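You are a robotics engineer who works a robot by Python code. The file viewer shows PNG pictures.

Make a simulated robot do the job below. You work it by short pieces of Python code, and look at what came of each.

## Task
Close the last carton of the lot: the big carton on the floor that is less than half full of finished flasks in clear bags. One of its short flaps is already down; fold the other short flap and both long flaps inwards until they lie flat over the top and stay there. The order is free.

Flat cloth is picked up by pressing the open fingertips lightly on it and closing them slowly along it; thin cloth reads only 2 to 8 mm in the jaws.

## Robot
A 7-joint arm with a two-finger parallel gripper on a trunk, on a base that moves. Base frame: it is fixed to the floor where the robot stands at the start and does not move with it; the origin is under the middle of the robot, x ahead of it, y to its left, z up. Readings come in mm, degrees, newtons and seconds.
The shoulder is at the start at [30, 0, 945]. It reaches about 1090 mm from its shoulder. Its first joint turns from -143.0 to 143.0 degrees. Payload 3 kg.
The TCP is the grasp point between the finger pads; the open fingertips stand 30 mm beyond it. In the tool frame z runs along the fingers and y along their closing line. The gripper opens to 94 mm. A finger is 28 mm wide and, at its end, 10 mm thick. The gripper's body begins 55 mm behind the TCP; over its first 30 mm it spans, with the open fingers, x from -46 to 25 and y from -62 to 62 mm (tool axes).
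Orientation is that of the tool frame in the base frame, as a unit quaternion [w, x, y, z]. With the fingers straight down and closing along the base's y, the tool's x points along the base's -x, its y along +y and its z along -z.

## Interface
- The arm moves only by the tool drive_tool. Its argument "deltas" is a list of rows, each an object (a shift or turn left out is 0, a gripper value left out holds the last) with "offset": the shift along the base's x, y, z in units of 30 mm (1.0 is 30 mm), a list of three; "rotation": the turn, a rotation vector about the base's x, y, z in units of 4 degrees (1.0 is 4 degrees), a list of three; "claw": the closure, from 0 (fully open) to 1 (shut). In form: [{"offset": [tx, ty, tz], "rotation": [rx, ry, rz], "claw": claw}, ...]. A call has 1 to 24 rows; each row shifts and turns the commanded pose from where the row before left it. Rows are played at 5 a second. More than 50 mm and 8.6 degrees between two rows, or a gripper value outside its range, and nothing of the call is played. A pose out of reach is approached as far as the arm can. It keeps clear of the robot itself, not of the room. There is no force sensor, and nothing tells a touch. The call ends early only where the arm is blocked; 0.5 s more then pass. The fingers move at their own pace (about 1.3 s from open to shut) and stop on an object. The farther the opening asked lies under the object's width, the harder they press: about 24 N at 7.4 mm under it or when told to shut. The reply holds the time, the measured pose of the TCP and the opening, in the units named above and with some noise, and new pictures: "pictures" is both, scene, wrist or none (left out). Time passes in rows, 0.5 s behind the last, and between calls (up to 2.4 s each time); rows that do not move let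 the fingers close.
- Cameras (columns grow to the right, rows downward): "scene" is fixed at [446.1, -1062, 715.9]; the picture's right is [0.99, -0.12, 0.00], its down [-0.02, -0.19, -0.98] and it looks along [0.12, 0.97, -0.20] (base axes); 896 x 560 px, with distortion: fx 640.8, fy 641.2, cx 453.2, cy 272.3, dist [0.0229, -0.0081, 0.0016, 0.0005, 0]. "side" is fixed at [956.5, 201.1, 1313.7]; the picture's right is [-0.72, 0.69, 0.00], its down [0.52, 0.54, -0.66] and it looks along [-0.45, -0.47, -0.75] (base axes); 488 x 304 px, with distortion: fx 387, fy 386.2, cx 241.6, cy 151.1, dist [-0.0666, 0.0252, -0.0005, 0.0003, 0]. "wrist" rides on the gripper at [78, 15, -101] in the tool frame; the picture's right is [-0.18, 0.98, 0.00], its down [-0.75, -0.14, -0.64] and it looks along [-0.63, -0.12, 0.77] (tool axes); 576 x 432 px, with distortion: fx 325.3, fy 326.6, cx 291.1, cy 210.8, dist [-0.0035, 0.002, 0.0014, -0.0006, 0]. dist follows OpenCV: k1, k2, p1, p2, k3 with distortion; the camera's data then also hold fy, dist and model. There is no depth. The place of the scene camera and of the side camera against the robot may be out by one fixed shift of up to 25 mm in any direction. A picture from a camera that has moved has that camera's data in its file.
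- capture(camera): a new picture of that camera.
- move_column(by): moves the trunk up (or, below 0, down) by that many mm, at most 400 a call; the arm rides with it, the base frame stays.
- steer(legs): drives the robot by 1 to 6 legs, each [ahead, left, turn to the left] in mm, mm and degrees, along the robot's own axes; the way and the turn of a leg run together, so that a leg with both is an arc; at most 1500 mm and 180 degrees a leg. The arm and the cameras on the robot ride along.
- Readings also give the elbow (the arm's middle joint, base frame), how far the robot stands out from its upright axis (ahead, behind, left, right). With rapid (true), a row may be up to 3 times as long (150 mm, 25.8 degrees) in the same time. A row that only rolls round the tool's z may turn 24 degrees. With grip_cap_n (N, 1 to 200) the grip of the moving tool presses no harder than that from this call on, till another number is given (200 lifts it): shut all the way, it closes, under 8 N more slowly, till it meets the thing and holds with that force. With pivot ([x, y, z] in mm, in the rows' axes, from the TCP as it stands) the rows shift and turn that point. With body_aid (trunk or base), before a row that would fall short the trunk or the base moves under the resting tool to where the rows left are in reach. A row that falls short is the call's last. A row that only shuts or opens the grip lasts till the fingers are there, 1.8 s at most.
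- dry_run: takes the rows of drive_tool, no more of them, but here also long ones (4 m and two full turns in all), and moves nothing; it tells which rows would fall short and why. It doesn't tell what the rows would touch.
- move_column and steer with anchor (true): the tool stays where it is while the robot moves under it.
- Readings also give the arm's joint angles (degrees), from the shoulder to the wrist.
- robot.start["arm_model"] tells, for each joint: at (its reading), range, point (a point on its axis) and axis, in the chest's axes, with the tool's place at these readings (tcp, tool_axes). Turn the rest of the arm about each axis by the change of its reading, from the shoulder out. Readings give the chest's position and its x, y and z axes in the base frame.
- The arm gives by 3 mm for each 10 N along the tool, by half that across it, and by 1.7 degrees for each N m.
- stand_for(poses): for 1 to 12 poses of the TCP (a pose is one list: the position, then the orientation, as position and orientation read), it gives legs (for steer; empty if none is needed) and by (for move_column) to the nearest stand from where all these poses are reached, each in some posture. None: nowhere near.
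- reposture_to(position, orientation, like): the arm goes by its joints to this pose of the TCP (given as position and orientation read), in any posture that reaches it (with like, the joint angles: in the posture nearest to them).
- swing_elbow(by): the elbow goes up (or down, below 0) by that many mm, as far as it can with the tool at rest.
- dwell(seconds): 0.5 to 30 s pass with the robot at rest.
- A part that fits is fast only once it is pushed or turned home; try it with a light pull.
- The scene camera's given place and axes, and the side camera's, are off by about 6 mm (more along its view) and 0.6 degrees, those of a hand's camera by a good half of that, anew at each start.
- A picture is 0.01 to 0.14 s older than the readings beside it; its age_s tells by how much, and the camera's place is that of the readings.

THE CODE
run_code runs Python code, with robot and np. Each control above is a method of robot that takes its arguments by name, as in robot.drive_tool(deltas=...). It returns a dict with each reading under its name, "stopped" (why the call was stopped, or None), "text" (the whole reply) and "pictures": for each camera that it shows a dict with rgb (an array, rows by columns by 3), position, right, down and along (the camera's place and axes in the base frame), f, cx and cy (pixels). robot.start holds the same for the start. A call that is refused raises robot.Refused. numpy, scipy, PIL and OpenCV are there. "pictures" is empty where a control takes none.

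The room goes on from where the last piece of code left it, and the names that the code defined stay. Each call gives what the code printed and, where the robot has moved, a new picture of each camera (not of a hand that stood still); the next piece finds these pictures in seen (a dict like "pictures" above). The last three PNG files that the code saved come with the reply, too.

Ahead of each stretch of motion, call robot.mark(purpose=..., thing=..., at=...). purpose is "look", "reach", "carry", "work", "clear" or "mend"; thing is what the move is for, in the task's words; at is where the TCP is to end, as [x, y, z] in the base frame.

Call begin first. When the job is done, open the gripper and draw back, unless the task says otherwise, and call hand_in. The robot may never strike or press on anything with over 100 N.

Request:
begin()

```text
The code runs in /workdir/runs/start0.
time: 0.0
position: [188.6, -465.7, 637.8]
orientation: [0.0, 0.0, 1.0, 0.0]
width: 94.2
joint angles: [61.0, 24.5, 10.9, 22.9, -24.0, 5.0, -58.8]
elbow: [160.7, -420.0, 1095.6]
trunk travel left (down, up): [-37.0, 353.0]
robot x, y, heading: [-0.7, 2.7, 0.1]
stands out: [300.0, 288.0, 262.0, 528.0]
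chest position: [0.8, -3.9, 1029.6]
chest axes: [[1.0, 0.0, -0.0011], [0.0, 1.0, 0.0031], [0.0011, -0.0031, 1.0]]
at 0 s; pictures: scene, wrist, side
```

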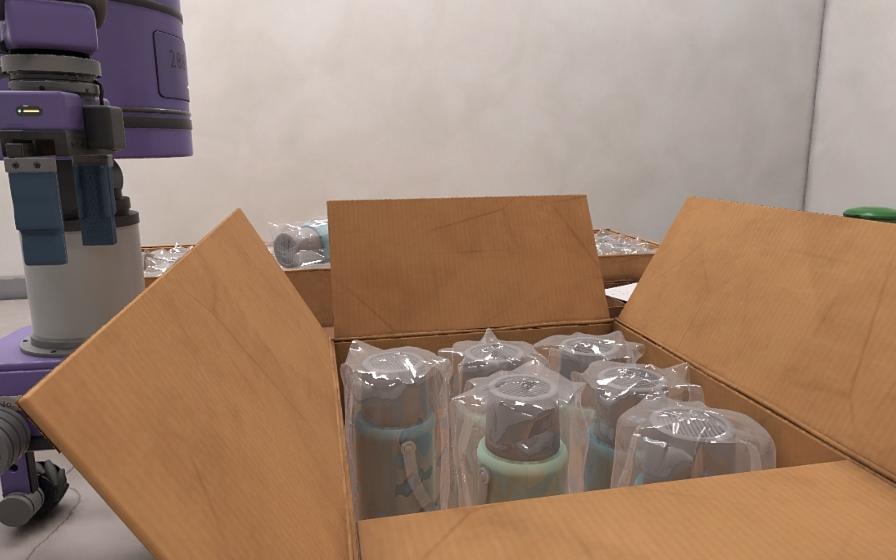

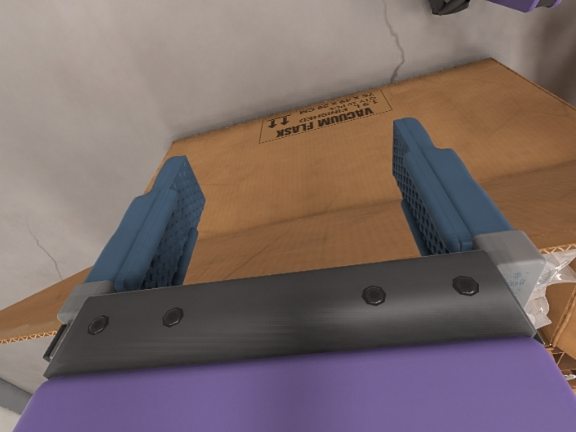

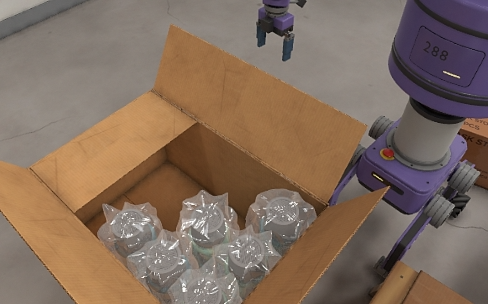

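```python
import numpy as np, cv2
from PIL import Image
S=robot.start
print({k:v for k,v in S.items() if k not in ('pictures',)})
for n,p in S['pictures'].items():
    print(n,{k:v for k,v in p.items() if k!='rgb'})
    im=Image.fromarray(p['rgb'])
    s=2 if n=='scene' else 3
    im.resize((im.width*s,im.height*s),Image.LANCZOS).save(f'{n}0.png')
```

```text
{'stopped': None, 'text': 'time: 0.0\nposition: [188.6, -465.7, 637.8]\norientation: [0.0, 0.0, 1.0, 0.0]\nwidth: 94.2\njoint angles: [61.0, 24.5, 10.9, 22.9, -24.0, 5.0, -58.8]\nelbow: [160.7, -420.0, 1095.6]\ntrunk travel left (down, up): [-37.0, 353.0]\nrobot x, y, heading: [-0.7, 2.7, 0.1]\nstands out: [300.0, 288.0, 262.0, 528.0]\nchest position: [0.8, -3.9, 1029.6]\nchest axes: [[1.0, 0.0, -0.0011], [0.0, 1.0, 0.0031], [0.0011, -0.0031, 1.0]]', 'time': 0.0, 'position': [188.6, -465.7, 637.8], 'orientation': [0.0, 0.0, 1.0, 0.0], 'width': 94.2, 'joint angles': [61.0, 24.5, 10.9, 22.9, -24.0, 5.0, -58.8], 'elbow': [160.7, -420.0, 1095.6], 'trunk travel left (down, up)': [-37.0, 353.0], 'robot x, y, heading': [-0.7, 2.7, 0.1], 'stands out': [300.0, 288.0, 262.0, 528.0], 'chest position': [0.8, -3.9, 1029.6], 'chest axes': [[1.0, 0.0, -0.0011], [0.0, 1.0, 0.0031], [0.0011, -0.0031, 1.0]], 'arm_model': {'at': [60.97, 24.51, 10.92, 22.86, -23.96, 5.02, -58.77], 'range': [[-141.0, 141.0], [-24.0, 37.0], [-36.0, 36.0], [-17.0, 37.0], [-164.0, 164.0], [-39.0, 39.0], [-172.0, 172.0]], 'point': [[29.0, 2.9, -84.1], [67.5, -66.2, 107.9], [119.0, -185.7, 146.7], [159.9, -415.5, 68.0], [169.2, -431.0, 2.2], [186.9, -460.8, -191.5], [186.9, -461.1, -251.5]], 'axis': [[0.0011, -0.0031, -1.0], [2.6232, 1.4556, -0.0016], [0.2774, -0.5021, -1.916], [3.9384, 0.5552, 0.4248], [0.136, -0.2272, -0.9643], [2.5655, 1.555, -0.0045], [0.0013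, -0.005, -1.0]], 'slides': [False, False, False, False, False, False, False], 'tcp': [187.1, -461.7, -386.5], 'tool_axes': [[-1.0, 0.0001, -0.0013], [0.0001, 1.0, -0.005], [0.0013, -0.005, -1.0]]}}
scene {'position': array([  446.1, -1062. ,   715.9]), 'right': array([ 0.9927, -0.1205,  0.    ]), 'down': array([-0.0235, -0.1939, -0.9807]), 'along': array([ 0.1182,  0.9736, -0.1953]), 'f': 640.8, 'cx': 453.2, 'cy': 272.3, 'fy': 641.2, 'dist': array([ 0.0229, -0.0081,  0.0016,  0.0005,  0.    ]), 'model': 'radial', 'age_s': 0.033}
wrist {'position': array([ 111.8, -452.1,  741. ]), 'right': array([1.854e-01, 9.827e-01, 6.000e-04]), 'down': array([ 0.7539, -0.1426,  0.6414]), 'along': array([ 0.6303, -0.1185, -0.7672]), 'f': 325.3, 'cx': 291.1, 'cy': 210.8, 'fy': 326.6, 'dist': array([-0.0035,  0.002 ,  0.0014, -0.0006,  0.    ]), 'model': 'radial', 'age_s': 0.028}
side {'position': array([ 956.5,  201.1, 1313.7]), 'right': array([-0.721,  0.693,  0.   ]), 'down': array([ 0.5229,  0.544 , -0.6562]), 'along': array([-0.4547, -0.4731, -0.7546]), 'f': 387.0, 'cx': 241.6, 'cy': 151.1, 'fy': 386.2, 'dist': array([-0.0666,  0.0252, -0.0005,  0.0003,  0.    ]), 'model': 'radial', 'age_s': 0.037}
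at 0 s; pictures: scene0.png, wrist0.png, side0.png
```

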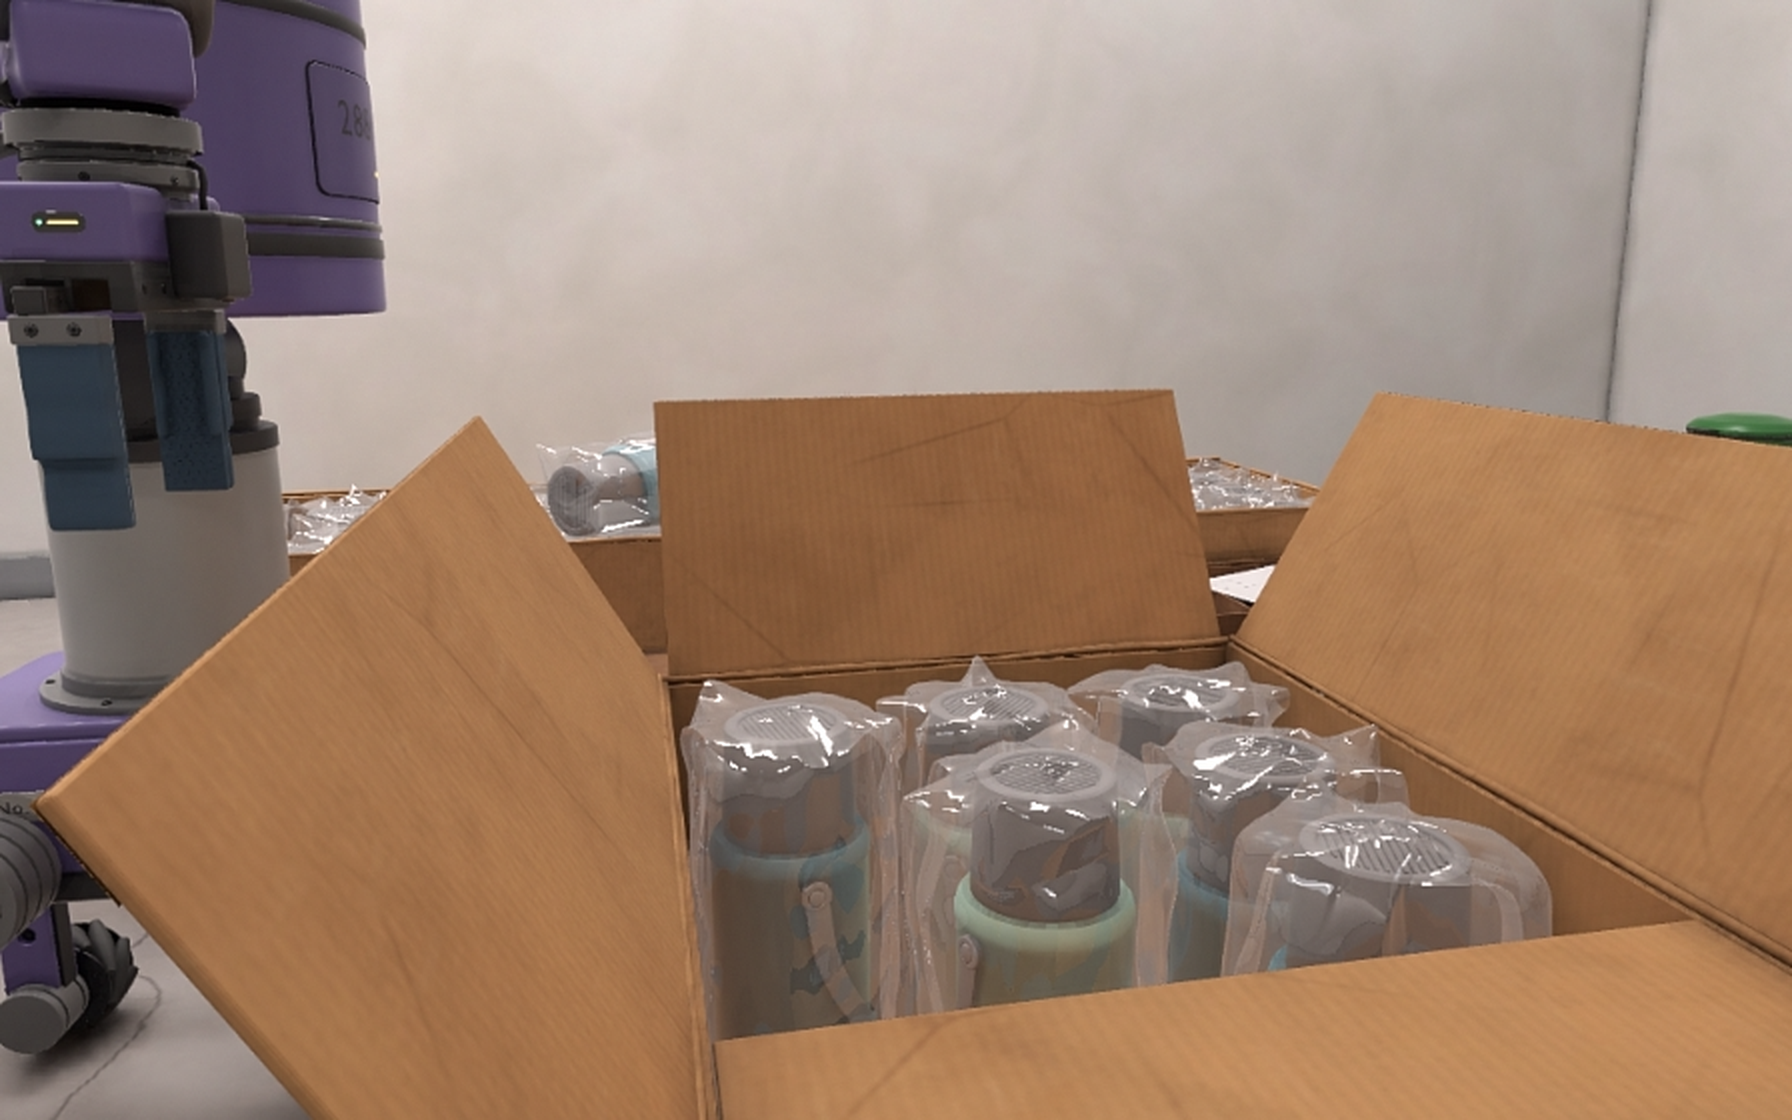

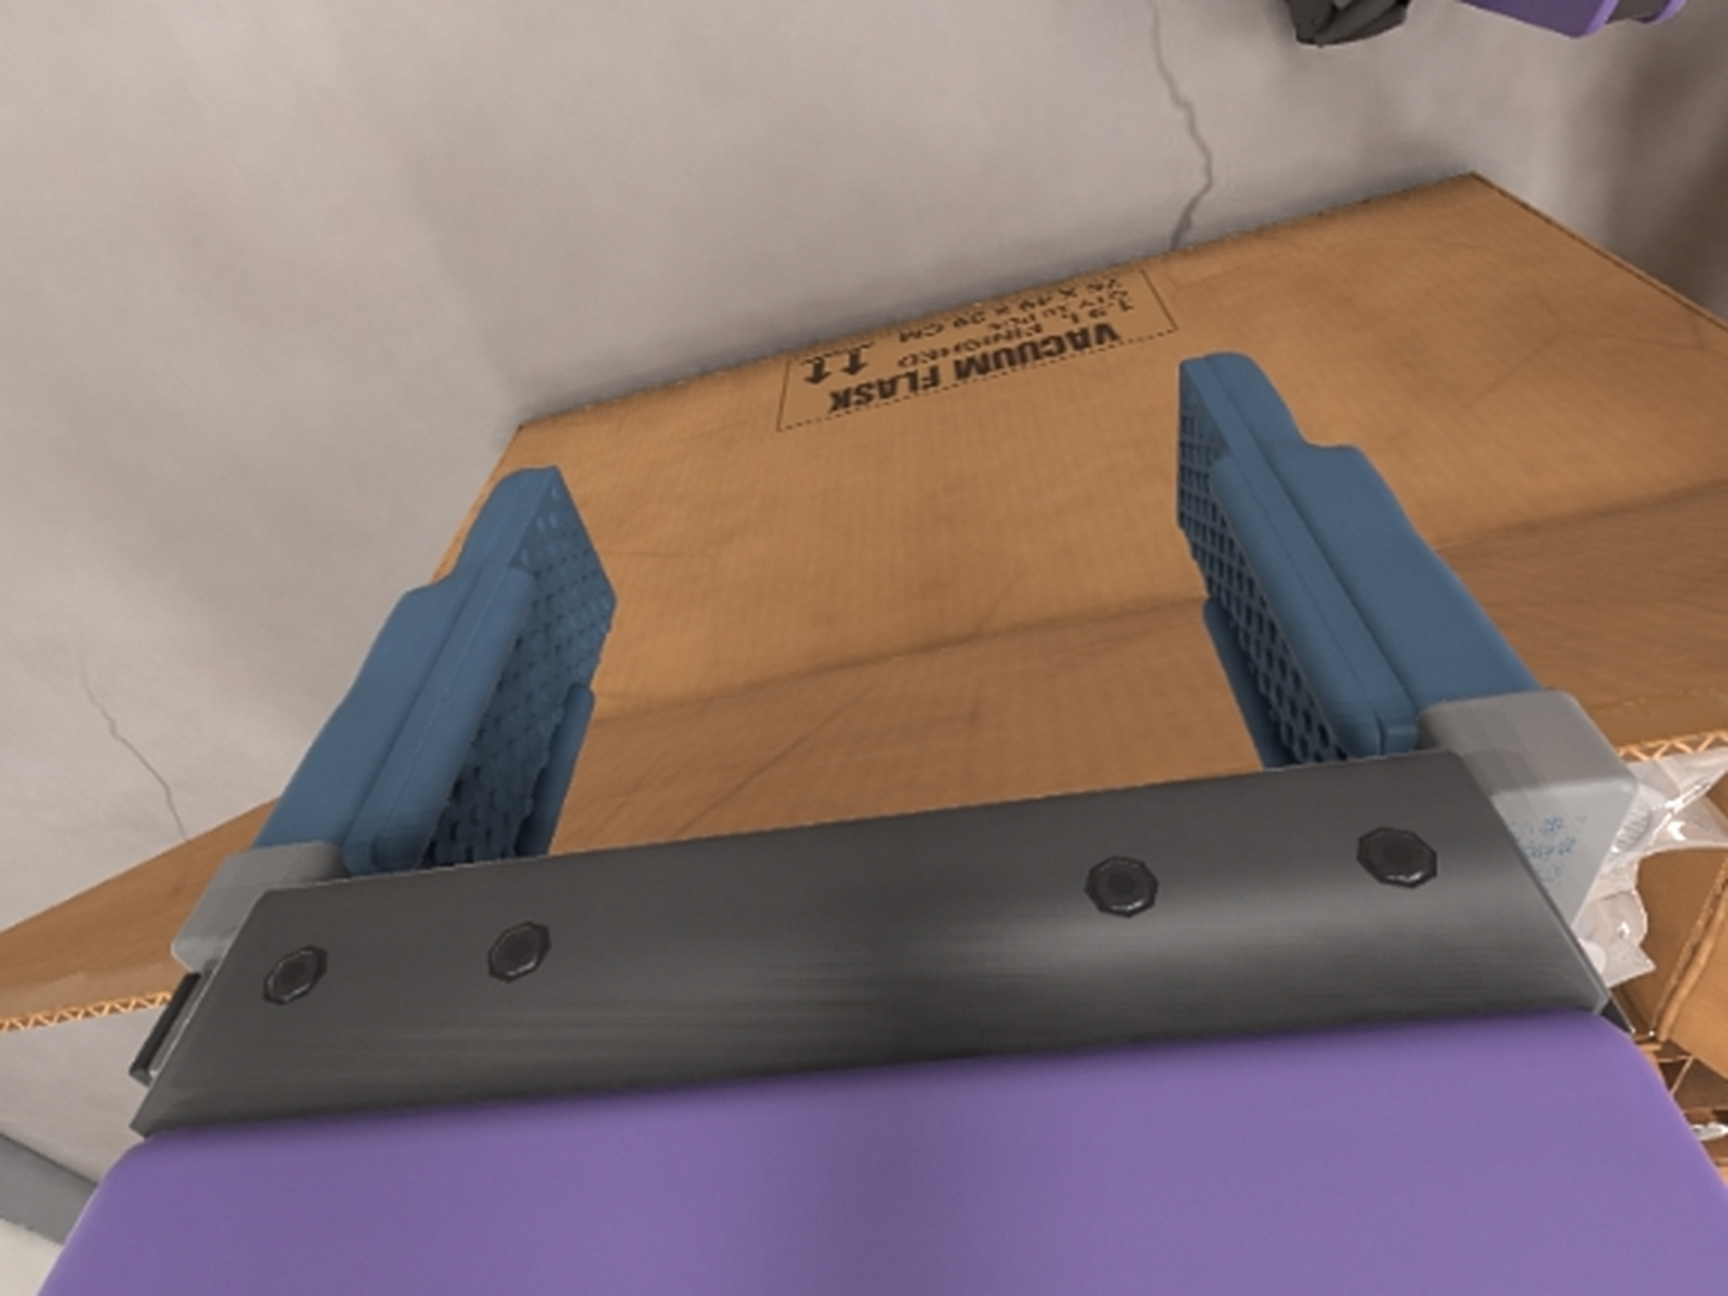

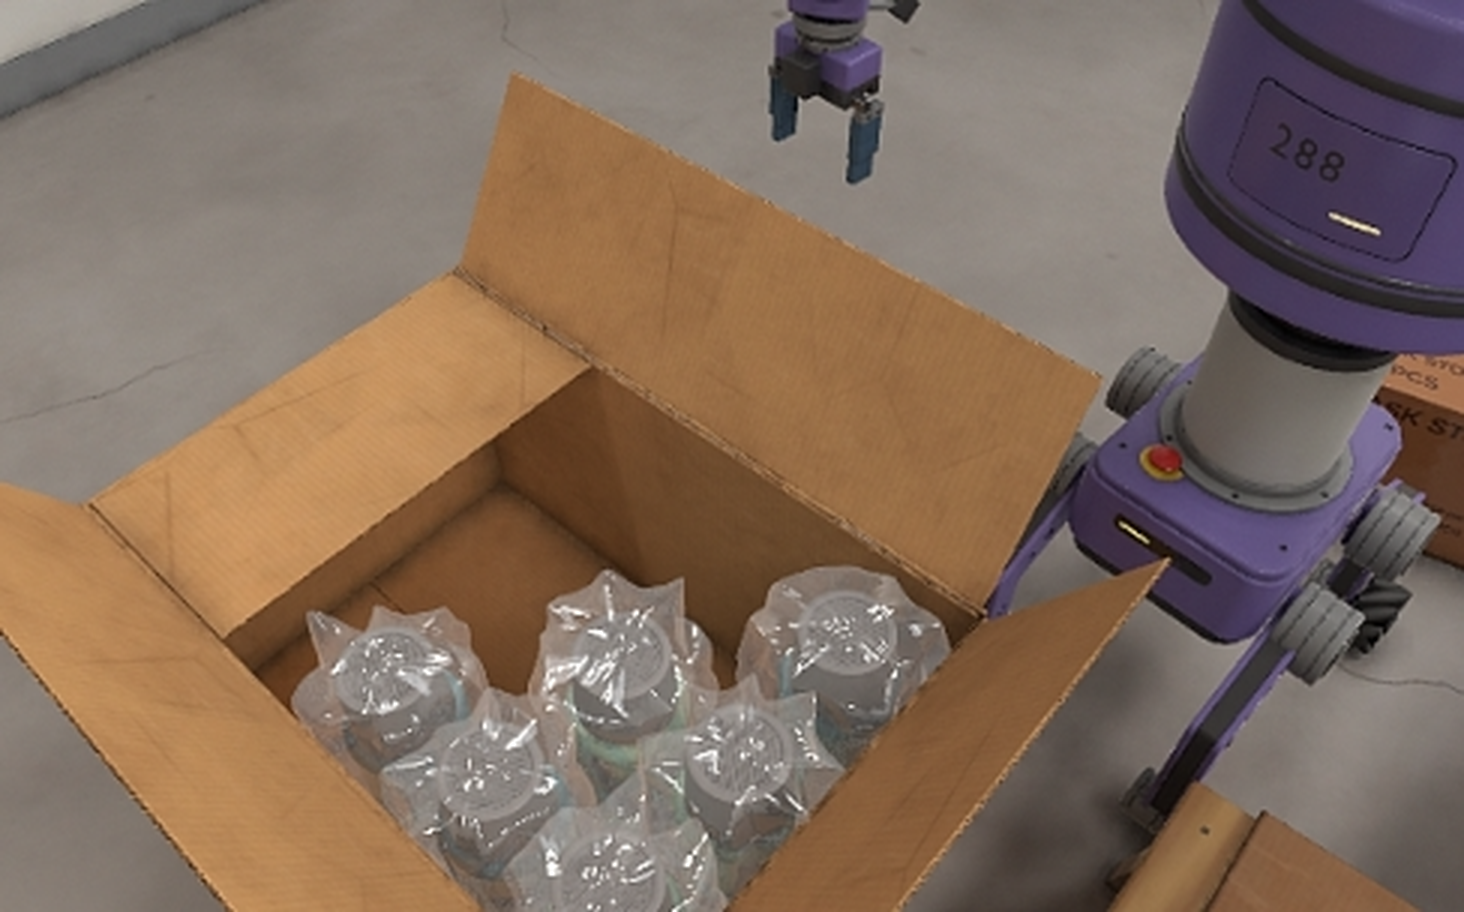

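```python
def K(p): return np.array([[p['f'],0,p['cx']],[0,p['fy'],p['cy']],[0,0,1.]])
def Rm(p): return np.array([p['right'],p['down'],p['along']])
def ray(p,uv):
    n=cv2.undistortPoints(np.array([[uv]],float),K(p),np.array(p['dist'],float))[0,0]
    d=Rm(p).T@np.array([n[0],n[1],1.]); return np.array(p['position'],float),d/np.linalg.norm(d)
def proj(p,X):
    X=np.atleast_2d(np.array(X,float)); c=(Rm(p)@(X-p['position']).T).T
    return cv2.projectPoints(c,np.zeros(3),np.zeros(3),K(p),np.array(p['dist'],float))[0][:,0]
def tri(rs):
    A=np.zeros((3,3));b=np.zeros(3)
    for o,d in rs:
        M=np.eye(3)-np.outer(d,d);A+=M;b+=M@o
    X=np.linalg.solve(A,b)
    return X,[round(float(np.linalg.norm(np.cross(X-o,d))),1) for o,d in rs]
def onz(p,uv,z):
    o,d=ray(p,uv);return o+d*(z-o[2])/d[2]
P0=S['pictures'];sc,sd,wr=P0['scene'],P0['side'],P0['wrist']
def u(xy,s): return ((xy[0]+.5)/s-.5,(xy[1]+.5)/s-.5)
pts={'A tip +y':((478,417),(1101,377)),'A tip -y':((36,803),(513,73)),'corner -x+y':((666,678),(985,617)),'S tip -x':((655,402),(1171,558)),'D edge -x':((716,1042),(592,366)),'D edge +x':((1697,922),(224,637)),
'finger -y':((92,528),(783,138)),'finger +y':((198,489),(859,181))}
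for k,(a,b) in pts.items():
    X,e=tri([ray(sc,u(a,2)),ray(sd,u(b,3))]);print(k,X.round(0),e)
print(proj(sc,[[188.6,-465.7-52,607.8],[188.6,-465.7+52,607.8]])*2,proj(sd,[[188.6,-465.7-52,607.8],[188.6,-465.7+52,607.8]])*3)
for q in [(521,425),(1475,172)]:print('floor',onz(wr,u(q,3),0))
```

```text
A tip +y [247. -77. 621.] [2.7, 2.7]
A tip -y [ 312. -814.  619.] [2.5, 2.5]
corner -x+y [375. -56. 409.] [1.9, 1.9]
S tip -x [366.  68. 619.] [3.1, 3.1]
D edge -x [ 426. -566.  405.] [0.3, 0.3]
D edge +x [ 900. -525.  410.] [1.8, 1.8]
finger -y [ 184. -514.  618.] [3.8, 3.8]
finger +y [ 183. -408.  618.] [4.0, 4.0]
[[110.39928688 561.56672535]
 [215.11185569 516.91283285]] [[777.34652785 142.38555532]
 [850.64627499 184.84033358]]
floor [ 441.68852693 -816.02415311    0.        ]
floor [ 3.80375379e+02 -6.69842915e+01 -1.13686838e-13]
at 0 s; pictures: none, as the robot has not moved
```

```python
from scipy.optimize import least_squares
from scipy.spatial.transform import Rotation as Rot
# box frame: origin at -x,+y corner on floor; a = across (approx +x), b = along (approx +y)
def model(v):
    x0,y0,yaw,L,W,H,Fl,Fs,aA,aB,aS=v[:11]
    c,s=np.cos(np.radians(yaw)),np.sin(np.radians(yaw))
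    def T(a,b,z): return np.array([x0+a*c-b*s,y0+a*s+b*c,z])
    sn=lambda t:np.sin(np.radians(t));cs=lambda t:np.cos(np.radians(t))
    g=5
    return dict(c00=T(0,0,H),c01=T(0,-L,H),c10=T(W,0,H),c11=T(W,-L,H),f00=T(0,0,0),f01=T(0,-L,0),
      A0=T(Fl*sn(aA),-g,H+Fl*cs(aA)),A1=T(Fl*sn(aA),-L+g,H+Fl*cs(aA)),
      B0=T(W-Fl*sn(aB),-g,H+Fl*cs(aB)),B1=T(W-Fl*sn(aB),-L+g,H+Fl*cs(aB)),
      S0=T(g,-Fs*sn(aS),H+Fs*cs(aS)),S1=T(W-g,-Fs*sn(aS),H+Fs*cs(aS)),
      D0=T(g,-L+Fs,H),D1=T(W-g,-L+Fs,H),
      g0=np.array([188.6,-465.7-52,607.8]),g1=np.array([188.6,-465.7+52,607.8]))
obs=[('scene','A0',(478,417)),('scene','A1',(36,803)),('scene','c00',(664,678)),('scene','S0',(655,402)),('scene','S1',(1172,390)),('scene','B0',(1377,393)),('scene','c10',(1233,638)),('scene','D0',(716,1042)),('scene','D1',(1697,922)),('scene','g0',(92,528)),('scene','g1',(198,489)),
('side','A0',(1101,377)),('side','A1',(513,73)),('side','c00',(987,617)),('side','S0',(1171,558)),('side','D0',(592,366)),('side','D1',(224,637)),('side','c01',(457,268)),('side','c11',(88,505)),('side','g0',(783,138)),('side','g1',(859,181)),
('wrist','f01',(521,425)),('wrist','f00',(1475,172))]
def cams(v,P=P0):
    out={}
    for i,n in enumerate(['scene','side','wrist']):
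        if n not in P: continue
        p=dict(P[n]);
        if n!='wrist':
            d=v[14+6*i:20+6*i]
            p['position']=np.array(p['position'])+v[11:14]+d[:3]
            R=Rot.from_rotvec(np.radians(d[3:])).as_matrix()
            for k in('right','down','along'):p[k]=R@np.array(p[k])
        out[n]=p
    return out
def res(v):
    M=model(v);C=cams(v);r=[]
    for n,k,q in obs:
        s=2 if n=='scene' else 3
        r+=list((proj(C[n],M[k])[0]-u(q,s))/(1.0 if n!='wrist' else 2.5))
    r+=list(v[11:14]/14)
    for i in range(2): r+=list(v[14+6*i:17+6*i]/5)+list(v[17+6*i:20+6*i]/0.45)
    return np.array(r)
v0=np.r_[380,-60,4.7,760,490,395,245,245,-30,-35,-30,np.zeros(15)]
f=least_squares(res,v0);V=f.x
print(V.round(1),np.abs(f.fun).max())
M=model(V)
for k in M:print(k,M[k].round(0))
C=cams(V)
for k,(a,b) in {'flask1':((787,722),(846,633)),'flask2':((1047,772),(622,655)),'flask3':((1382,845),(385,672)),'flask4':((988,704),(740,752)),'flask5':((1263,755),(490,768)),'flask6':((1172,693),(610,878))}.items():
    X,e=tri([ray(C['scene'],u(a,2)),ray(C['side'],u(b,3))]);print(k,X.round(0),e)
for q in [(1197,783),(1263,812),(1110,905)]: print('pallet',onz(C['side'],u(q,3),130).round(0))
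print('front left wheel',onz(C['side'],u((1140,820),3),50).round(0))
```

```text
[ 3.787e+02 -6.430e+01  5.000e+00  7.548e+02  4.855e+02  3.965e+02
  2.478e+02  2.435e+02 -3.050e+01 -3.000e+01 -3.110e+01  2.000e+00
  4.000e-01 -1.360e+01 -9.000e-01  1.100e+00 -1.300e+00 -1.000e-01
  3.000e-01 -4.000e-01  1.200e+00 -1.100e+00 -5.000e-01 -3.000e-01
  1.000e-01  1.000e-01] 1.9215342141824294
c00 [379. -64. 397.]
c01 [ 444. -816.  397.]
c10 [862. -22. 397.]
c11 [ 928. -774.  397.]
f00 [379. -64.   0.]
f01 [ 444. -816.    0.]
A0 [254. -80. 610.]
A1 [ 319. -822.  610.]
B0 [986. -16. 611.]
B1 [1051. -758.  611.]
S0 [373.  62. 605.]
S1 [846. 103. 605.]
D0 [ 428. -573.  397.]
D1 [ 902. -532.  397.]
g0 [ 189. -518.  608.]
g1 [ 189. -414.  608.]
flask1 [ 475. -146.  383.] [2.3, 2.3]
flask2 [ 642. -271.  384.] [1.1, 1.1]
flask3 [ 809. -406.  384.] [2.4, 2.4]
flask4 [ 631. -127.  384.] [2.1, 2.1]
flask5 [ 796. -263.  385.] [2.0, 2.0]
flask6 [ 782. -119.  384.] [3.3, 3.3]
pallet [212. 154. 130.]
pallet [191. 222. 130.]
pallet [392. 164. 130.]
front left wheel [247. 129.  50.]
at 0 s; pictures: none, as the robot has not moved
```

```python
x0,y0,yaw,L,W,H=V[:6]
ea=np.array([np.cos(np.radians(yaw)),np.sin(np.radians(yaw)),0]);eb=np.array([-ea[1],ea[0],0]);ez=np.array([0,0,1.])
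def BX(a,b,z): return np.array([x0,y0,0])+a*ea+b*eb+z*ez
def toB(X): X=np.array(X,float)-[x0,y0,0];return np.array([X@ea,X@eb,X[2]])
def q2R(q): return Rot.from_quat([q[1],q[2],q[3],q[0]])
def R2q(R): q=R.as_quat();return [float(q[3]),float(q[0]),float(q[1]),float(q[2])]
R0=q2R([0,0,1,0])
def ori(yw=0,tilt_a=0,tilt_b=0):
    # fingers lean toward +a by tilt_a, toward +b by tilt_b
    return Rot.from_rotvec(-eb*np.radians(tilt_a)+ea*np.radians(tilt_b))*Rot.from_rotvec(ez*np.radians(yaw+yw))*R0
def rows_from(p,R,poses,claw=None):
    rows=[]
    for i,(p2,R2) in enumerate(poses):
        r={'offset':[float(x) for x in (np.array(p2)-p)/30],'rotation':[float(x) for x in np.degrees((R2*R.inv()).as_rotvec())/4]}
        if claw is not None: r['claw']=claw[i] if hasattr(claw,'__len__') else claw
        rows.append(r);p,R=np.array(p2),R2
    return rows
cur_p=np.array(S['position']);cur_R=q2R(S['orientation'])
def tcp(tip,R): return np.array(tip)-30*R.apply([0,0,1])
for b in (-60,-150,-250,-375):
  for t in (0,15,30):
    R=ori(0,t)
    poses=[(BX(-100,-300,720),ori()),(BX(300,b,720),ori()),(tcp(BX(W+150,b,635),R),R),(tcp(BX(W+165,b,575),R),R)]
    r=robot.dry_run(deltas=rows_from(cur_p,cur_R,poses))
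    print(b,t,poses[-1][0].round(0),r['text'])
```

```text
-60 0 [1032.  -68.  605.] would fall short: row 3, 4 (row 3: joint 2 at its end (1 is at the shoulder); short by 275.0 mm and 0.0 degrees; no clear posture reaches the last pose from here; it does with the base 450.0 mm ahead and 0.0 to the left; with body_aid the robot looks for a place from which the rows are in reach)
-60 15 [1024.  -68.  604.] would fall short: row 3, 4 (row 3: joint 2 at its end (1 is at the shoulder); short by 254.0 mm and 12.0 degrees; no clear posture reaches the last pose from here; it does with the base 300.0 mm ahead and 0.0 to the left; with body_aid the robot looks for a place from which the rows are in reach)
-60 30 [1017.  -69.  601.] would fall short: row 3, 4 (row 3: joint 2 at its end (1 is at the shoulder); short by 226.0 mm and 20.0 degrees; no clear posture reaches the last pose from here; it does with the base 300.0 mm ahead and 0.0 to the left; with body_aid the robot looks for a place from which the rows are in reach)
-150 0 [1040. -157.  605.] would fall short: row 3, 4 (row 3: joint 2 at its end (1 is at the shoulder); short by 301.0 mm and 0.0 degrees; no clear posture reaches the last pose from here; it does with the base 450.0 mm ahead and 0.0 to the left; with body_aid the robot looks for a place from which the rows are in reach)
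-150 15 [1032. -158.  604.] would fall short: row 3, 4 (row 3: joint 2 at its end (1 is at the shoulder); short by 286.0 mm and 13.0 degrees; no clear posture reaches the last pose from here; it does with the base 300.0 mm ahead and 0.0 to the left; with body_aid the robot looks for a place from which the rows are in reach)
-150 30 [1025. -158.  601.] would fall short: row 3, 4 (row 3: joint 2 at its end (1 is at the shoulder); short by 265.0 mm and 24.0 degrees; no clear posture reaches the last pose from here; it does with the base 300.0 mm ahead and 0.0 to the left; with body_aid the robot looks for a place from which the rows are in reach)
-250 0 [1048. -257.  605.] would fall short: row 2, 3, 4 (row 2: joint 2 at its end (1 is at the shoulder); short by 3.0 mm and 0.0 degrees; no clear posture reaches the last pose from here; it does with the base 450.0 mm ahead and 0.0 to the left; with body_aid the robot looks for a place from which the rows are in reach)
-250 15 [1041. -257.  604.] would fall short: row 2, 3, 4 (row 2: joint 2 at its end (1 is at the shoulder); short by 3.0 mm and 0.0 degrees; no clear posture reaches the last pose from here; it does with the base 450.0 mm ahead and 0.0 to the left; with body_aid the robot looks for a place from which the rows are in reach)
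-250 30 [1034. -258.  601.] would fall short: row 2, 3, 4 (row 2: joint 2 at its end (1 is at the shoulder); short by 3.0 mm and 0.0 degrees; no clear posture reaches the last pose from here; it does with the base 300.0 mm ahead and 0.0 to the left; with body_aid the robot looks for a place from which the rows are in reach)
-375 0 [1059. -381.  605.] would fall short: row 2, 3, 4 (row 2: joint 2 at its end (1 is at the shoulder); short by 79.0 mm and 0.0 degrees; no clear posture reaches the last pose from here; it does with the base 600.0 mm ahead and 0.0 to the left; with body_aid the robot looks for a place from which the rows are in reach)
-375 15 [1052. -382.  604.] would fall short: row 2, 3, 4 (row 2: joint 2 at its end (1 is at the shoulder); short by 79.0 mm and 0.0 degrees; no clear posture reaches the last pose from here; it does with the base 450.0 mm ahead and 0.0 to the left; with body_aid the robot looks for a place from which the rows are in reach)
-375 30 [1044. -383.  601.] would fall short: row 2, 3, 4 (row 2: joint 2 at its end (1 is at the shoulder); short by 79.0 mm and 0.0 degrees; no clear posture reaches the last pose from here; it does with the base 450.0 mm ahead and 0.0 to the left; with body_aid the robot looks for a place from which the rows are in reach)
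at 0 s; pictures: scene, wrist, side
```

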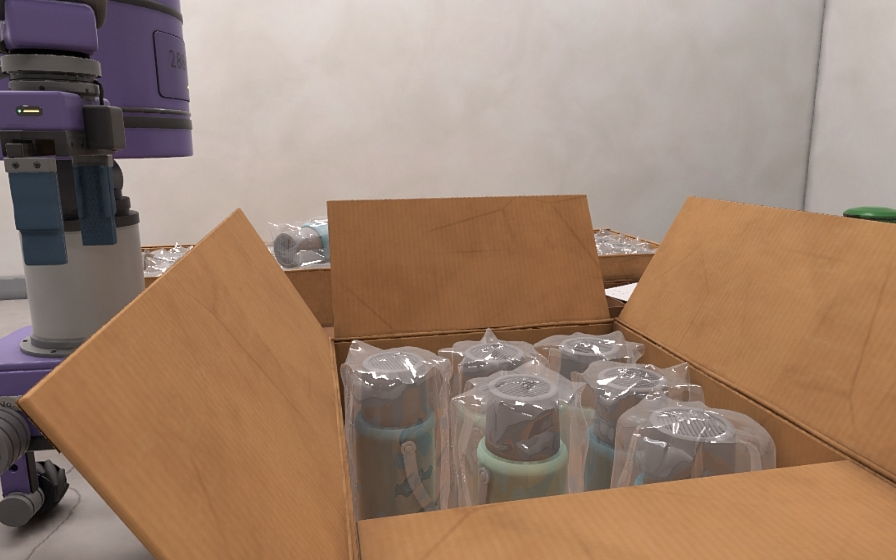

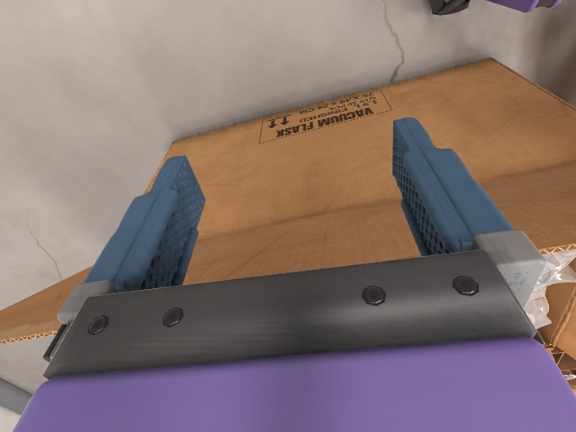

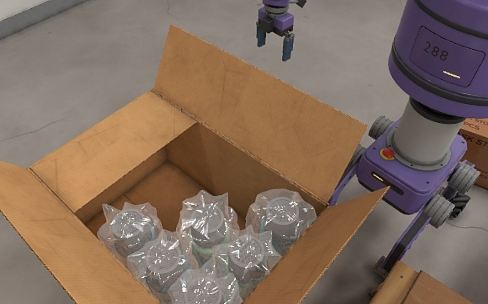

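```python
AM=S['arm_model']
def FK(q,chest=None,axes=None):
    chest=np.array(S['chest position'] if chest is None else chest);axes=np.array(S['chest axes'] if axes is None else axes)
    Rt=Rot.identity();t=np.zeros(3);ptsj=[]
    for i in range(7):
        ax=np.array(AM['axis'][i]);pt=np.array(AM['point'][i])
        ptsj.append(Rt.apply(pt)+t)
        Ri=Rot.from_rotvec(ax*np.radians(q[i]-AM['at'][i]))
        ti=pt-Ri.apply(pt)
        t=Rt.apply(ti)+t;Rt=Rt*Ri
    p=Rt.apply(AM['tcp'])+t
    Rtool=Rt*Rot.from_matrix(np.array(AM['tool_axes']).T)
    Rc=Rot.from_matrix(axes.T)
    return chest+Rc.apply(p),Rc*Rtool,[chest+Rc.apply(x) for x in ptsj]
print(FK(AM['at'])[0],FK(np.zeros(7))[0],np.round(FK(np.zeros(7))[2]))
lo=np.array(AM['range'])[:,0];hi=np.array(AM['range'])[:,1]
def IK(p,R,q0,chest=None,axes=None):
    def f(q):
        a,b,_=FK(q,chest,axes);return np.r_[a-p,np.degrees((b*R.inv()).as_rotvec())*4,(q-q0)*0.005]
    s=least_squares(f,np.clip(q0,lo+.01,hi-.01),bounds=(lo,hi));return s.x,np.linalg.norm(s.fun[:6])
ch=np.array(S['chest position'])
for dz in (0,-37):
 for z in (400,430,500,600,680):
  out=[]
  for t in (0,20,40):
    ok=[]
    q=np.array([0,24.5,0,22.9,0,5,0.])
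    for x in range(300,1100,25):
        R=Rot.from_rotvec([0,-np.radians(t),0])*R0
        q,e=IK(np.array([x,0,z]),R,q,ch+[0,0,dz])
        if e<2: ok.append(x)
    out.append((t,(min(ok),max(ok)) if ok else None))
  print(dz,z,out)
```

```text
[ 187.47395191 -464.39931903  641.4650198 ] [ 265.78984605  -13.66542634 1935.14620913] [[ 3.000e+01 -1.000e+00  9.450e+02]
 [ 1.090e+02 -1.000e+00  1.137e+03]
 [ 1.090e+02 -1.400e+01  1.272e+03]
 [ 2.480e+02 -1.400e+01  1.476e+03]
 [ 2.480e+02 -1.400e+01  1.544e+03]
 [ 2.660e+02 -1.400e+01  1.740e+03]
 [ 2.660e+02 -1.400e+01  1.800e+03]]
0 400 [(0, None), (20, None), (40, None)]
0 430 [(0, (325, 425)), (20, None), (40, None)]
0 500 [(0, (300, 550)), (20, (300, 600)), (40, (400, 600))]
0 600 [(0, (300, 625)), (20, (300, 700)), (40, (300, 725))]
0 680 [(0, (300, 675)), (20, (300, 725)), (40, (300, 775))]
-37 400 [(0, (300, 450)), (20, (425, 450)), (40, None)]
-37 430 [(0, (300, 500)), (20, (325, 550)), (40, None)]
-37 500 [(0, (300, 575)), (20, (300, 650)), (40, (325, 675))]
-37 600 [(0, (300, 650)), (20, (300, 700)), (40, (300, 750))]
-37 680 [(0, (300, 700)), (20, (350, 750)), (40, (325, 800))]
at 0 s; pictures: none, as the robot has not moved
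```

```python
for q in [(0,118),(150,55),(280,2)]: print('wall side',onz(C['side'],u(q,3),0).round(0))
for q in [(0,1130),(55,1160)]: print('wall wrist',onz(wr,u(q,3),0).round(0))
print('robot in box frame',toB([0,0,0]).round(0))
def arc_uw(th,r,h):
    t=np.radians(th)
    if th<0: return 245*np.sin(t)-3-h-8*min(1,-th/10),245*np.cos(t)-(245-r)+10*(-th/31)
    return r*np.sin(t)-3*np.cos(t)-h,r*np.cos(t)
ch=np.array(S['chest position'])+[0,0,-37]
for a in (60,80,100,120,140):
  for t in (0,10,20):
    q=np.array(AM['at']);es=[]
    for th in (-31,0,45,75,90,95):
        uu,ww=arc_uw(th,190,10);R=ori(0,t)
        q,e=IK(tcp(BX(a,-uu,H+ww),R),R,q,ch);es.append(round(e,1))
    print(a,t,es,q.round(0))
```

```text
wall side [  617. -2349.     0.]
wall side [  277. -2361.     0.]
wall side [  -50. -2368.    -0.]
wall wrist [ 1522. -2237.     0.]
wall wrist [ 1647. -2231.     0.]
robot in box frame [-372.   97.    0.]
60 0 [np.float64(0.0), np.float64(0.0), np.float64(0.0), np.float64(0.0), np.float64(2.3), np.float64(15.4)] [ 26.  37.   1.   9.   1.  10. -34.]
60 10 [np.float64(0.0), np.float64(0.0), np.float64(0.0), np.float64(0.0), np.float64(0.0), np.float64(5.4)] [ 29.  37.   1.  11.  20.   7. -55.]
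60 20 [np.float64(0.0), np.float64(0.0), np.float64(0.0), np.float64(0.0), np.float64(0.0), np.float64(5.0)] [ 32.  37.  -1.  13. -91.  -4.  57.]
80 0 [np.float64(0.0), np.float64(0.0), np.float64(0.0), np.float64(0.0), np.float64(10.5), np.float64(23.2)] [ 24.  37.   1.   8.   1.  11. -33.]
80 10 [np.float64(0.0), np.float64(0.0), np.float64(0.0), np.float64(0.0), np.float64(0.0), np.float64(11.9)] [  27.   37.    0.   12. -157.   -5.  126.]
80 20 [np.float64(0.0), np.float64(0.0), np.float64(0.0), np.float64(0.0), np.float64(0.0), np.float64(9.8)] [  30.   37.   -1.   13. -102.   -3.   69.]
100 0 [np.float64(0.0), np.float64(0.0), np.float64(11.5), np.float64(32.3), np.float64(47.5), np.float64(53.8)] [  36.   37.   -7.   12.  145.   -6. -172.]
100 10 [np.float64(0.0), np.float64(0.0), np.float64(0.0), np.float64(0.0), np.float64(5.6), np.float64(19.2)] [ 26.  37.   1.   9.  15.   8. -47.]
100 20 [np.float64(0.0), np.float64(0.0), np.float64(0.0), np.float64(0.0), np.float64(0.6), np.float64(15.4)] [  28.   37.   -0.   12. -112.   -4.   81.]
120 0 [np.float64(0.0), np.float64(0.0), np.float64(0.0), np.float64(0.0), np.float64(28.6), np.float64(40.4)] [ 22.  37.   1.   7.   1.  12. -30.]
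120 10 [np.float64(0.0), np.float64(0.0), np.float64(0.0), np.float64(0.0), np.float64(14.0), np.float64(27.2)] [ 24.  37.   1.   9.  14.   8. -44.]
120 20 [np.float64(0.0), np.float64(0.0), np.float64(0.0), np.float64(0.0), np.float64(7.5), np.float64(21.9)] [  27.   37.   -0.   11. -121.   -4.   92.]
140 0 [np.float64(0.0), np.float64(0.0), np.float64(0.0), np.float64(5.5), np.float64(38.4), np.float64(49.9)] [ 21.  37.   1.   7.   1.  12. -29.]
140 10 [np.float64(0.0), np.float64(0.0), np.float64(0.0), np.float64(0.0), np.float64(23.0), np.float64(35.8)] [ 23.  37.   1.   8.  12.   9. -41.]
140 20 [np.float64(0.0), np.float64(0.0), np.float64(0.0), np.float64(0.0), np.float64(15.1), np.float64(29.2)] [  25.   37.    0.   11. -129.   -4.  101.]
at 0 s; pictures: none, as the robot has not moved
```

```python
from scipy.interpolate import PchipInterpolator
from scipy.spatial.transform import Slerp
def smooth(way,n,Ra=None,Rb=None,ease=0.25):
    way=np.array(way,float);s=np.r_[0,np.cumsum(np.linalg.norm(np.diff(way,axis=0),axis=1))];s/=s[-1]
    f=PchipInterpolator(s,way)
    tt=(np.arange(n)+.5)/n;v=np.minimum(1,np.minimum(tt,1-tt)/ease+0.25);c=np.cumsum(v);c/=c[-1]
    sl=Slerp([0,1],Rot.concatenate([Ra,Rb]))
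    return [(f(x),sl(min(1,x))) for x in c]
def upd(r):
    global last
    last=r;print(r['text'])
cmd_p,cmd_R=cur_p.copy(),cur_R
def go(poses,claw=None,dry=False,**kw):
    global cmd_p,cmd_R
    rows=rows_from(cmd_p,cmd_R,poses,claw)
    mx=max(np.linalg.norm(r['offset'])*30 for r in rows)
    d=robot.dry_run(deltas=rows);print('max step',round(mx,1),'|',d['text'])
    if dry or 'fall short' in d['text'].split(':')[0] and d['text'].startswith('would'): return None
    r=robot.drive_tool(deltas=rows,**kw);upd(r)
    cmd_p,cmd_R=np.array(poses[-1][0]),poses[-1][1]
    return r
end=BX(55,170,685)
poses=smooth([cur_p,BX(-165,-290,682),BX(-60,-90,695),end],17,cur_R,ori())
print(np.round([toB(p) for p,_ in poses]))
robot.mark(purpose='reach',thing='the other short flap',at=[float(x) for x in end])
r=go(poses,claw=1.0)
```

```text
[[-216. -371.  645.]
 [-203. -352.  658.]
 [-185. -323.  672.]
 [-164. -288.  682.]
 [-143. -252.  686.]
 [-123. -214.  690.]
 [-103. -176.  693.]
 [ -83. -137.  694.]
 [ -64.  -98.  695.]
 [ -45.  -59.  695.]
 [ -27.  -20.  695.]
 [  -9.   19.  694.]
 [   8.   58.  692.]
 [  25.   98.  690.]
 [  39.  131.  688.]
 [  49.  155.  686.]
 [  55.  170.  685.]]
max step 43.7 | every row is in reach
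time: 4.0
position: [419.4, 109.9, 685.4]
orientation: [0.0, -0.041, 0.999, 0.0]
width: 0.0
joint angles: [-16.0, 20.4, 0.6, 30.1, 17.3, -0.6, -7.1]
elbow: [421.5, 109.8, 1146.2]
joints allow a turn about the tool's z of: [280.0, -300.0]
trunk travel left (down, up): [-37.0, 353.0]
robot x, y, heading: [-0.7, 2.7, 0.1]
stands out: [496.0, 286.0, 262.0, 249.0]
chest position: [3.1, 1.7, 1028.5]
chest axes: [[1.0, 0.0, -0.0024], [0.0, 1.0, -0.0015], [0.0024, 0.0015, 1.0]]
at 4 s; pictures: scene, wrist, side
```

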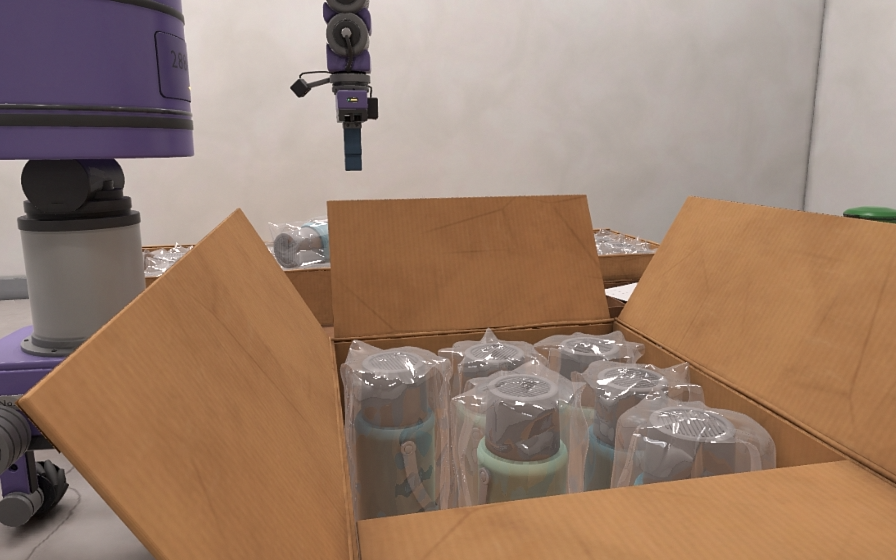

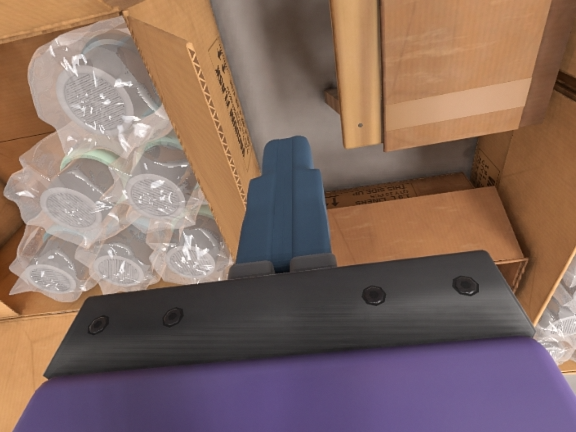

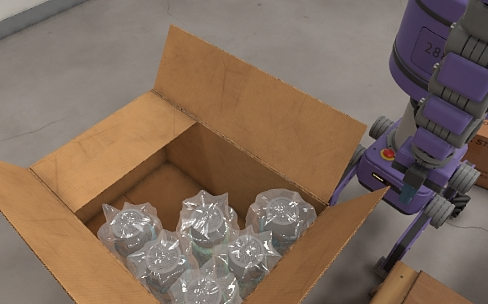

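```python
w=seen['wrist']
print('S0 pred',proj(w,M['S0']),'c00',proj(w,M['c00']),'D1',proj(w,M['D1']))
print('S0 from wrist',toB(onz(w,(189,44),605)).round(0))
print('wood screw',tri([ray(w,(360,125)),ray(C['side'],u((1204,831),3))]))
robot.mark(purpose='reach',thing='the other short flap',at=[float(x) for x in BX(55,170,648)])
r=robot.move_column(by=-37);upd(r)
cmd_p=cmd_p+[0,0,-37]
def Sposes(a=55):
    ps=[(BX(a,168,622),ori()),(BX(a,160,598),ori())]
    for th in (-29,-22,-13,-4,5,14,23,32,41,50,59,67,75,81,86,89,90.5):
        r_=190-10*max(0,th)/90
        uu,ww=arc_uw(th,r_,10)
        ps.append((tcp(BX(a,-uu,H+ww),ori()),ori()))
    return ps
ps=Sposes();print(np.round([toB(p) for p,_ in ps]))
go(ps,dry=True)
```

```text
S0 pred [[190.28598138  36.73171824]] c00 [[120.74875736   9.75198834]] D1 [[ 18.03172401 318.06297395]]
S0 from wrist [  8. 124. 605.]
wood screw (array([479.94361396, 179.66489347, 498.7573037 ]), [13.1, 13.1])
time: 5.6
position: [418.2, 111.0, 666.9]
orientation: [0.0, -0.044, 0.999, -0.001]
width: 0.0
joint angles: [-16.3, 21.2, 0.8, 29.7, 16.9, -0.9, -7.2]
elbow: [422.1, 109.4, 1130.3]
out of reach, approached as far as the arm can: row 1
trunk travel left (down, up): [-33.0, 357.0]
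robot x, y, heading: [-0.7, 2.7, 0.1]
stands out: [499.0, 286.0, 262.0, 249.0]
chest position: [2.2, 1.9, 1025.3]
chest axes: [[1.0, 0.0, -0.0024], [0.0, 1.0, -0.0015], [0.0024, 0.0015, 1.0]]
[[  55.  168.  622.]
 [  55.  160.  598.]
 [  55.  140.  595.]
 [  55.  113.  606.]
 [  55.   76.  614.]
 [  55.   33.  617.]
 [  55.   -4.  615.]
 [  55.  -33.  609.]
 [  55.  -60.  599.]
 [  55.  -86.  585.]
 [  55. -109.  566.]
 [  55. -129.  545.]
 [  55. -146.  521.]
 [  55. -157.  498.]
 [  55. -165.  474.]
 [  55. -168.  455.]
 [  55. -170.  439.]
 [  55. -170.  430.]
 [  55. -170.  425.]]
max step 42.9 | every row is in reach
at 6 s; pictures: scene, wrist, side
```

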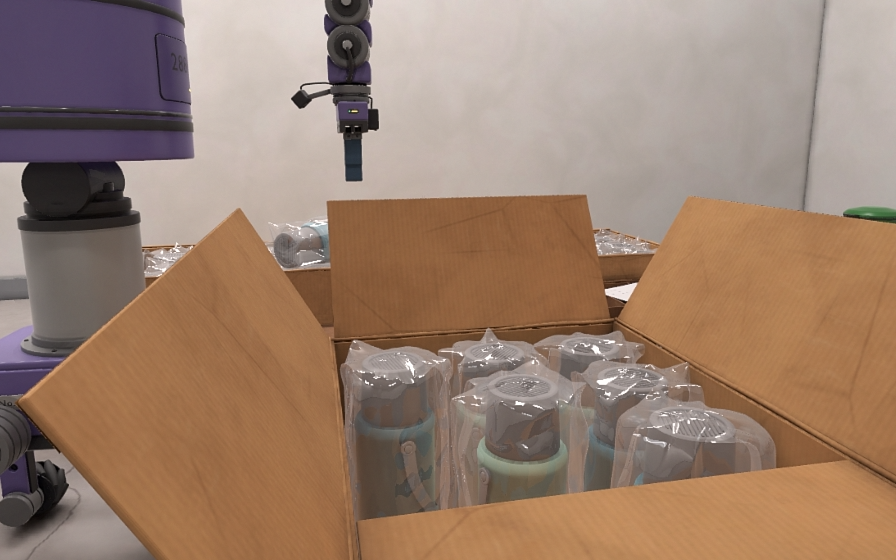

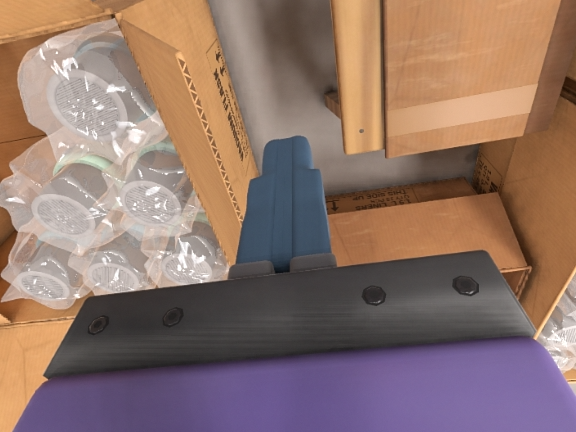

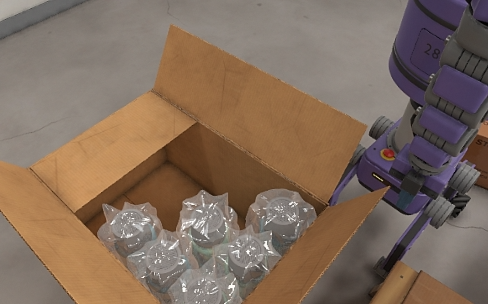

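```python
cmd_p=np.array(last['position']);cmd_R=q2R(last['orientation'])
ps=[(BX(55,170,648),ori())]+Sposes()
d=robot.dry_run(deltas=rows_from(cmd_p,cmd_R,ps));print(d)
for a in (55,70,90):
  for z in (425,415,405):
    d=robot.dry_run(deltas=rows_from(cmd_p,cmd_R,[(BX(a,-100,580),ori()),(BX(a,-170,z),ori())]));print(a,z,d['text'])
```

```text
{'stopped': None, 'text': 'every row is in reach', 'every row is in reach': '', 'pictures': {}}
55 425 every row is in reach
55 415 every row is in reach
55 405 would fall short: row 2 (row 2: joint 2 at its end (1 is at the shoulder); short by 8.0 mm and 0.0 degrees; no clear posture reaches the last pose from here; it does with the base 100.0 mm ahead and 0.0 to the left; it does with the tool turned by [1.0, -15.0, 0.0] degrees about the base axes; with body_aid the robot looks for a place from which the rows are in reach)
70 425 every row is in reach
70 415 would fall short: row 2 (row 2: joint 2 at its end (1 is at the shoulder); short by 3.0 mm and 0.0 degrees; no clear posture reaches the last pose from here; it does with the base 100.0 mm ahead and 0.0 to the left; it does with the tool turned by [-15.0, -1.0, 0.0] degrees about the base axes; with body_aid the robot looks for a place from which the rows are in reach)
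70 405 would fall short: row 2 (row 2: joint 2 at its end (1 is at the shoulder); short by 13.0 mm and 0.0 degrees; no clear posture reaches the last pose from here; it does with the base 100.0 mm ahead and 0.0 to the left; it does with the tool turned by [-10.0, -11.0, 0.0] degrees about the base axes; with body_aid the robot looks for a place from which the rows are in reach)
90 425 every row is in reach
90 415 would fall short: row 2 (row 2: joint 2 at its end (1 is at the shoulder); short by 11.0 mm and 0.0 degrees; no clear posture reaches the last pose from here; it does with the base 100.0 mm ahead and 0.0 to the left; it does with the tool turned by [1.0, -15.0, 0.0] degrees about the base axes; with body_aid the robot looks for a place from which the rows are in reach)
90 405 would fall short: row 2 (row 2: joint 2 at its end (1 is at the shoulder); short by 21.0 mm and 0.0 degrees; no clear posture reaches the last pose from here; it does with the base 100.0 mm ahead and 0.0 to the left; with body_aid the robot looks for a place from which the rows are in reach)
at 6 s; pictures: scene, wrist, side
```

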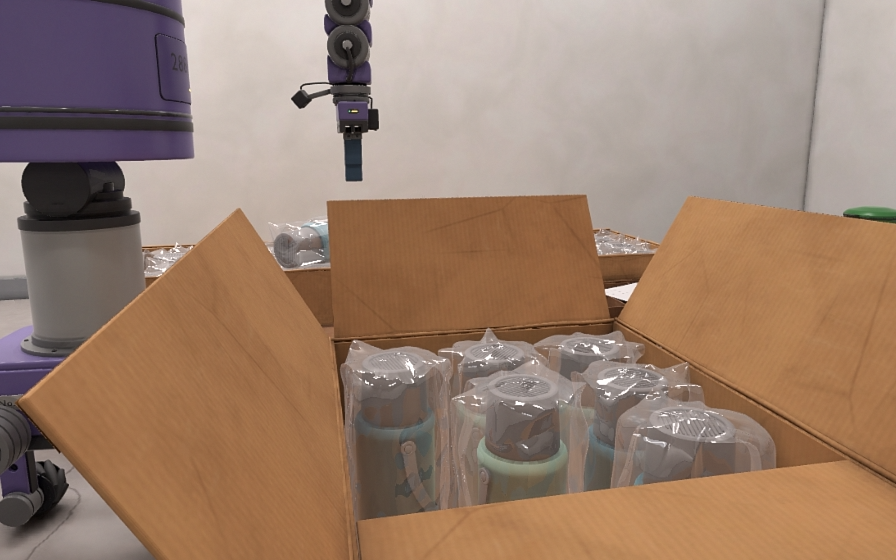

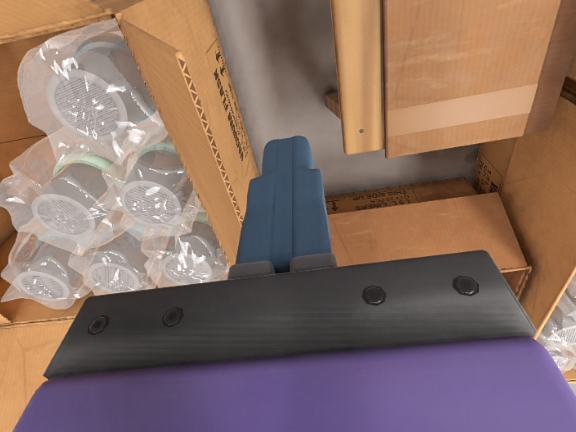

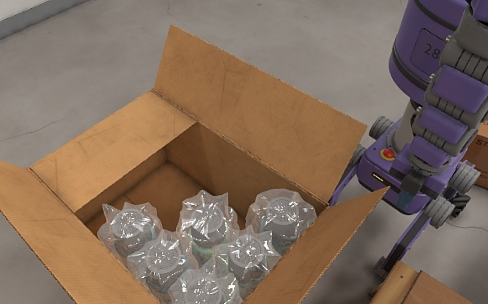

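```python
full=[(BX(62,170,648),ori())]+Sposes(62)
robot.mark(purpose='work',thing='the other short flap',at=[float(x) for x in full[-1][0]])
r=go(full[:-4],claw=1.0)
print(toB(last['position']).round(0),toB(cmd_p).round(0))
```

```text
max step 42.9 | every row is in reach
time: 10.0
position: [454.6, -224.0, 473.5]
orientation: [0.0, -0.044, 0.999, -0.001]
width: 0.0
joint angles: [25.4, 33.5, 1.6, 17.3, 3.3, 3.5, -36.8]
elbow: [421.4, -203.2, 933.7]
joints allow a turn about the tool's z of: [240.0, -180.0]
trunk travel left (down, up): [-33.0, 357.0]
robot x, y, heading: [-0.7, 2.7, 0.1]
stands out: [517.0, 287.0, 262.0, 286.0]
chest position: [2.3, 0.1, 1025.9]
chest axes: [[1.0, 0.0, -0.0026], [0.0, 1.0, 0.0013], [0.0026, -0.0013, 1.0]]
[  62. -166.  474.] [  62. -165.  474.]
at 10 s; pictures: scene, wrist, side
```

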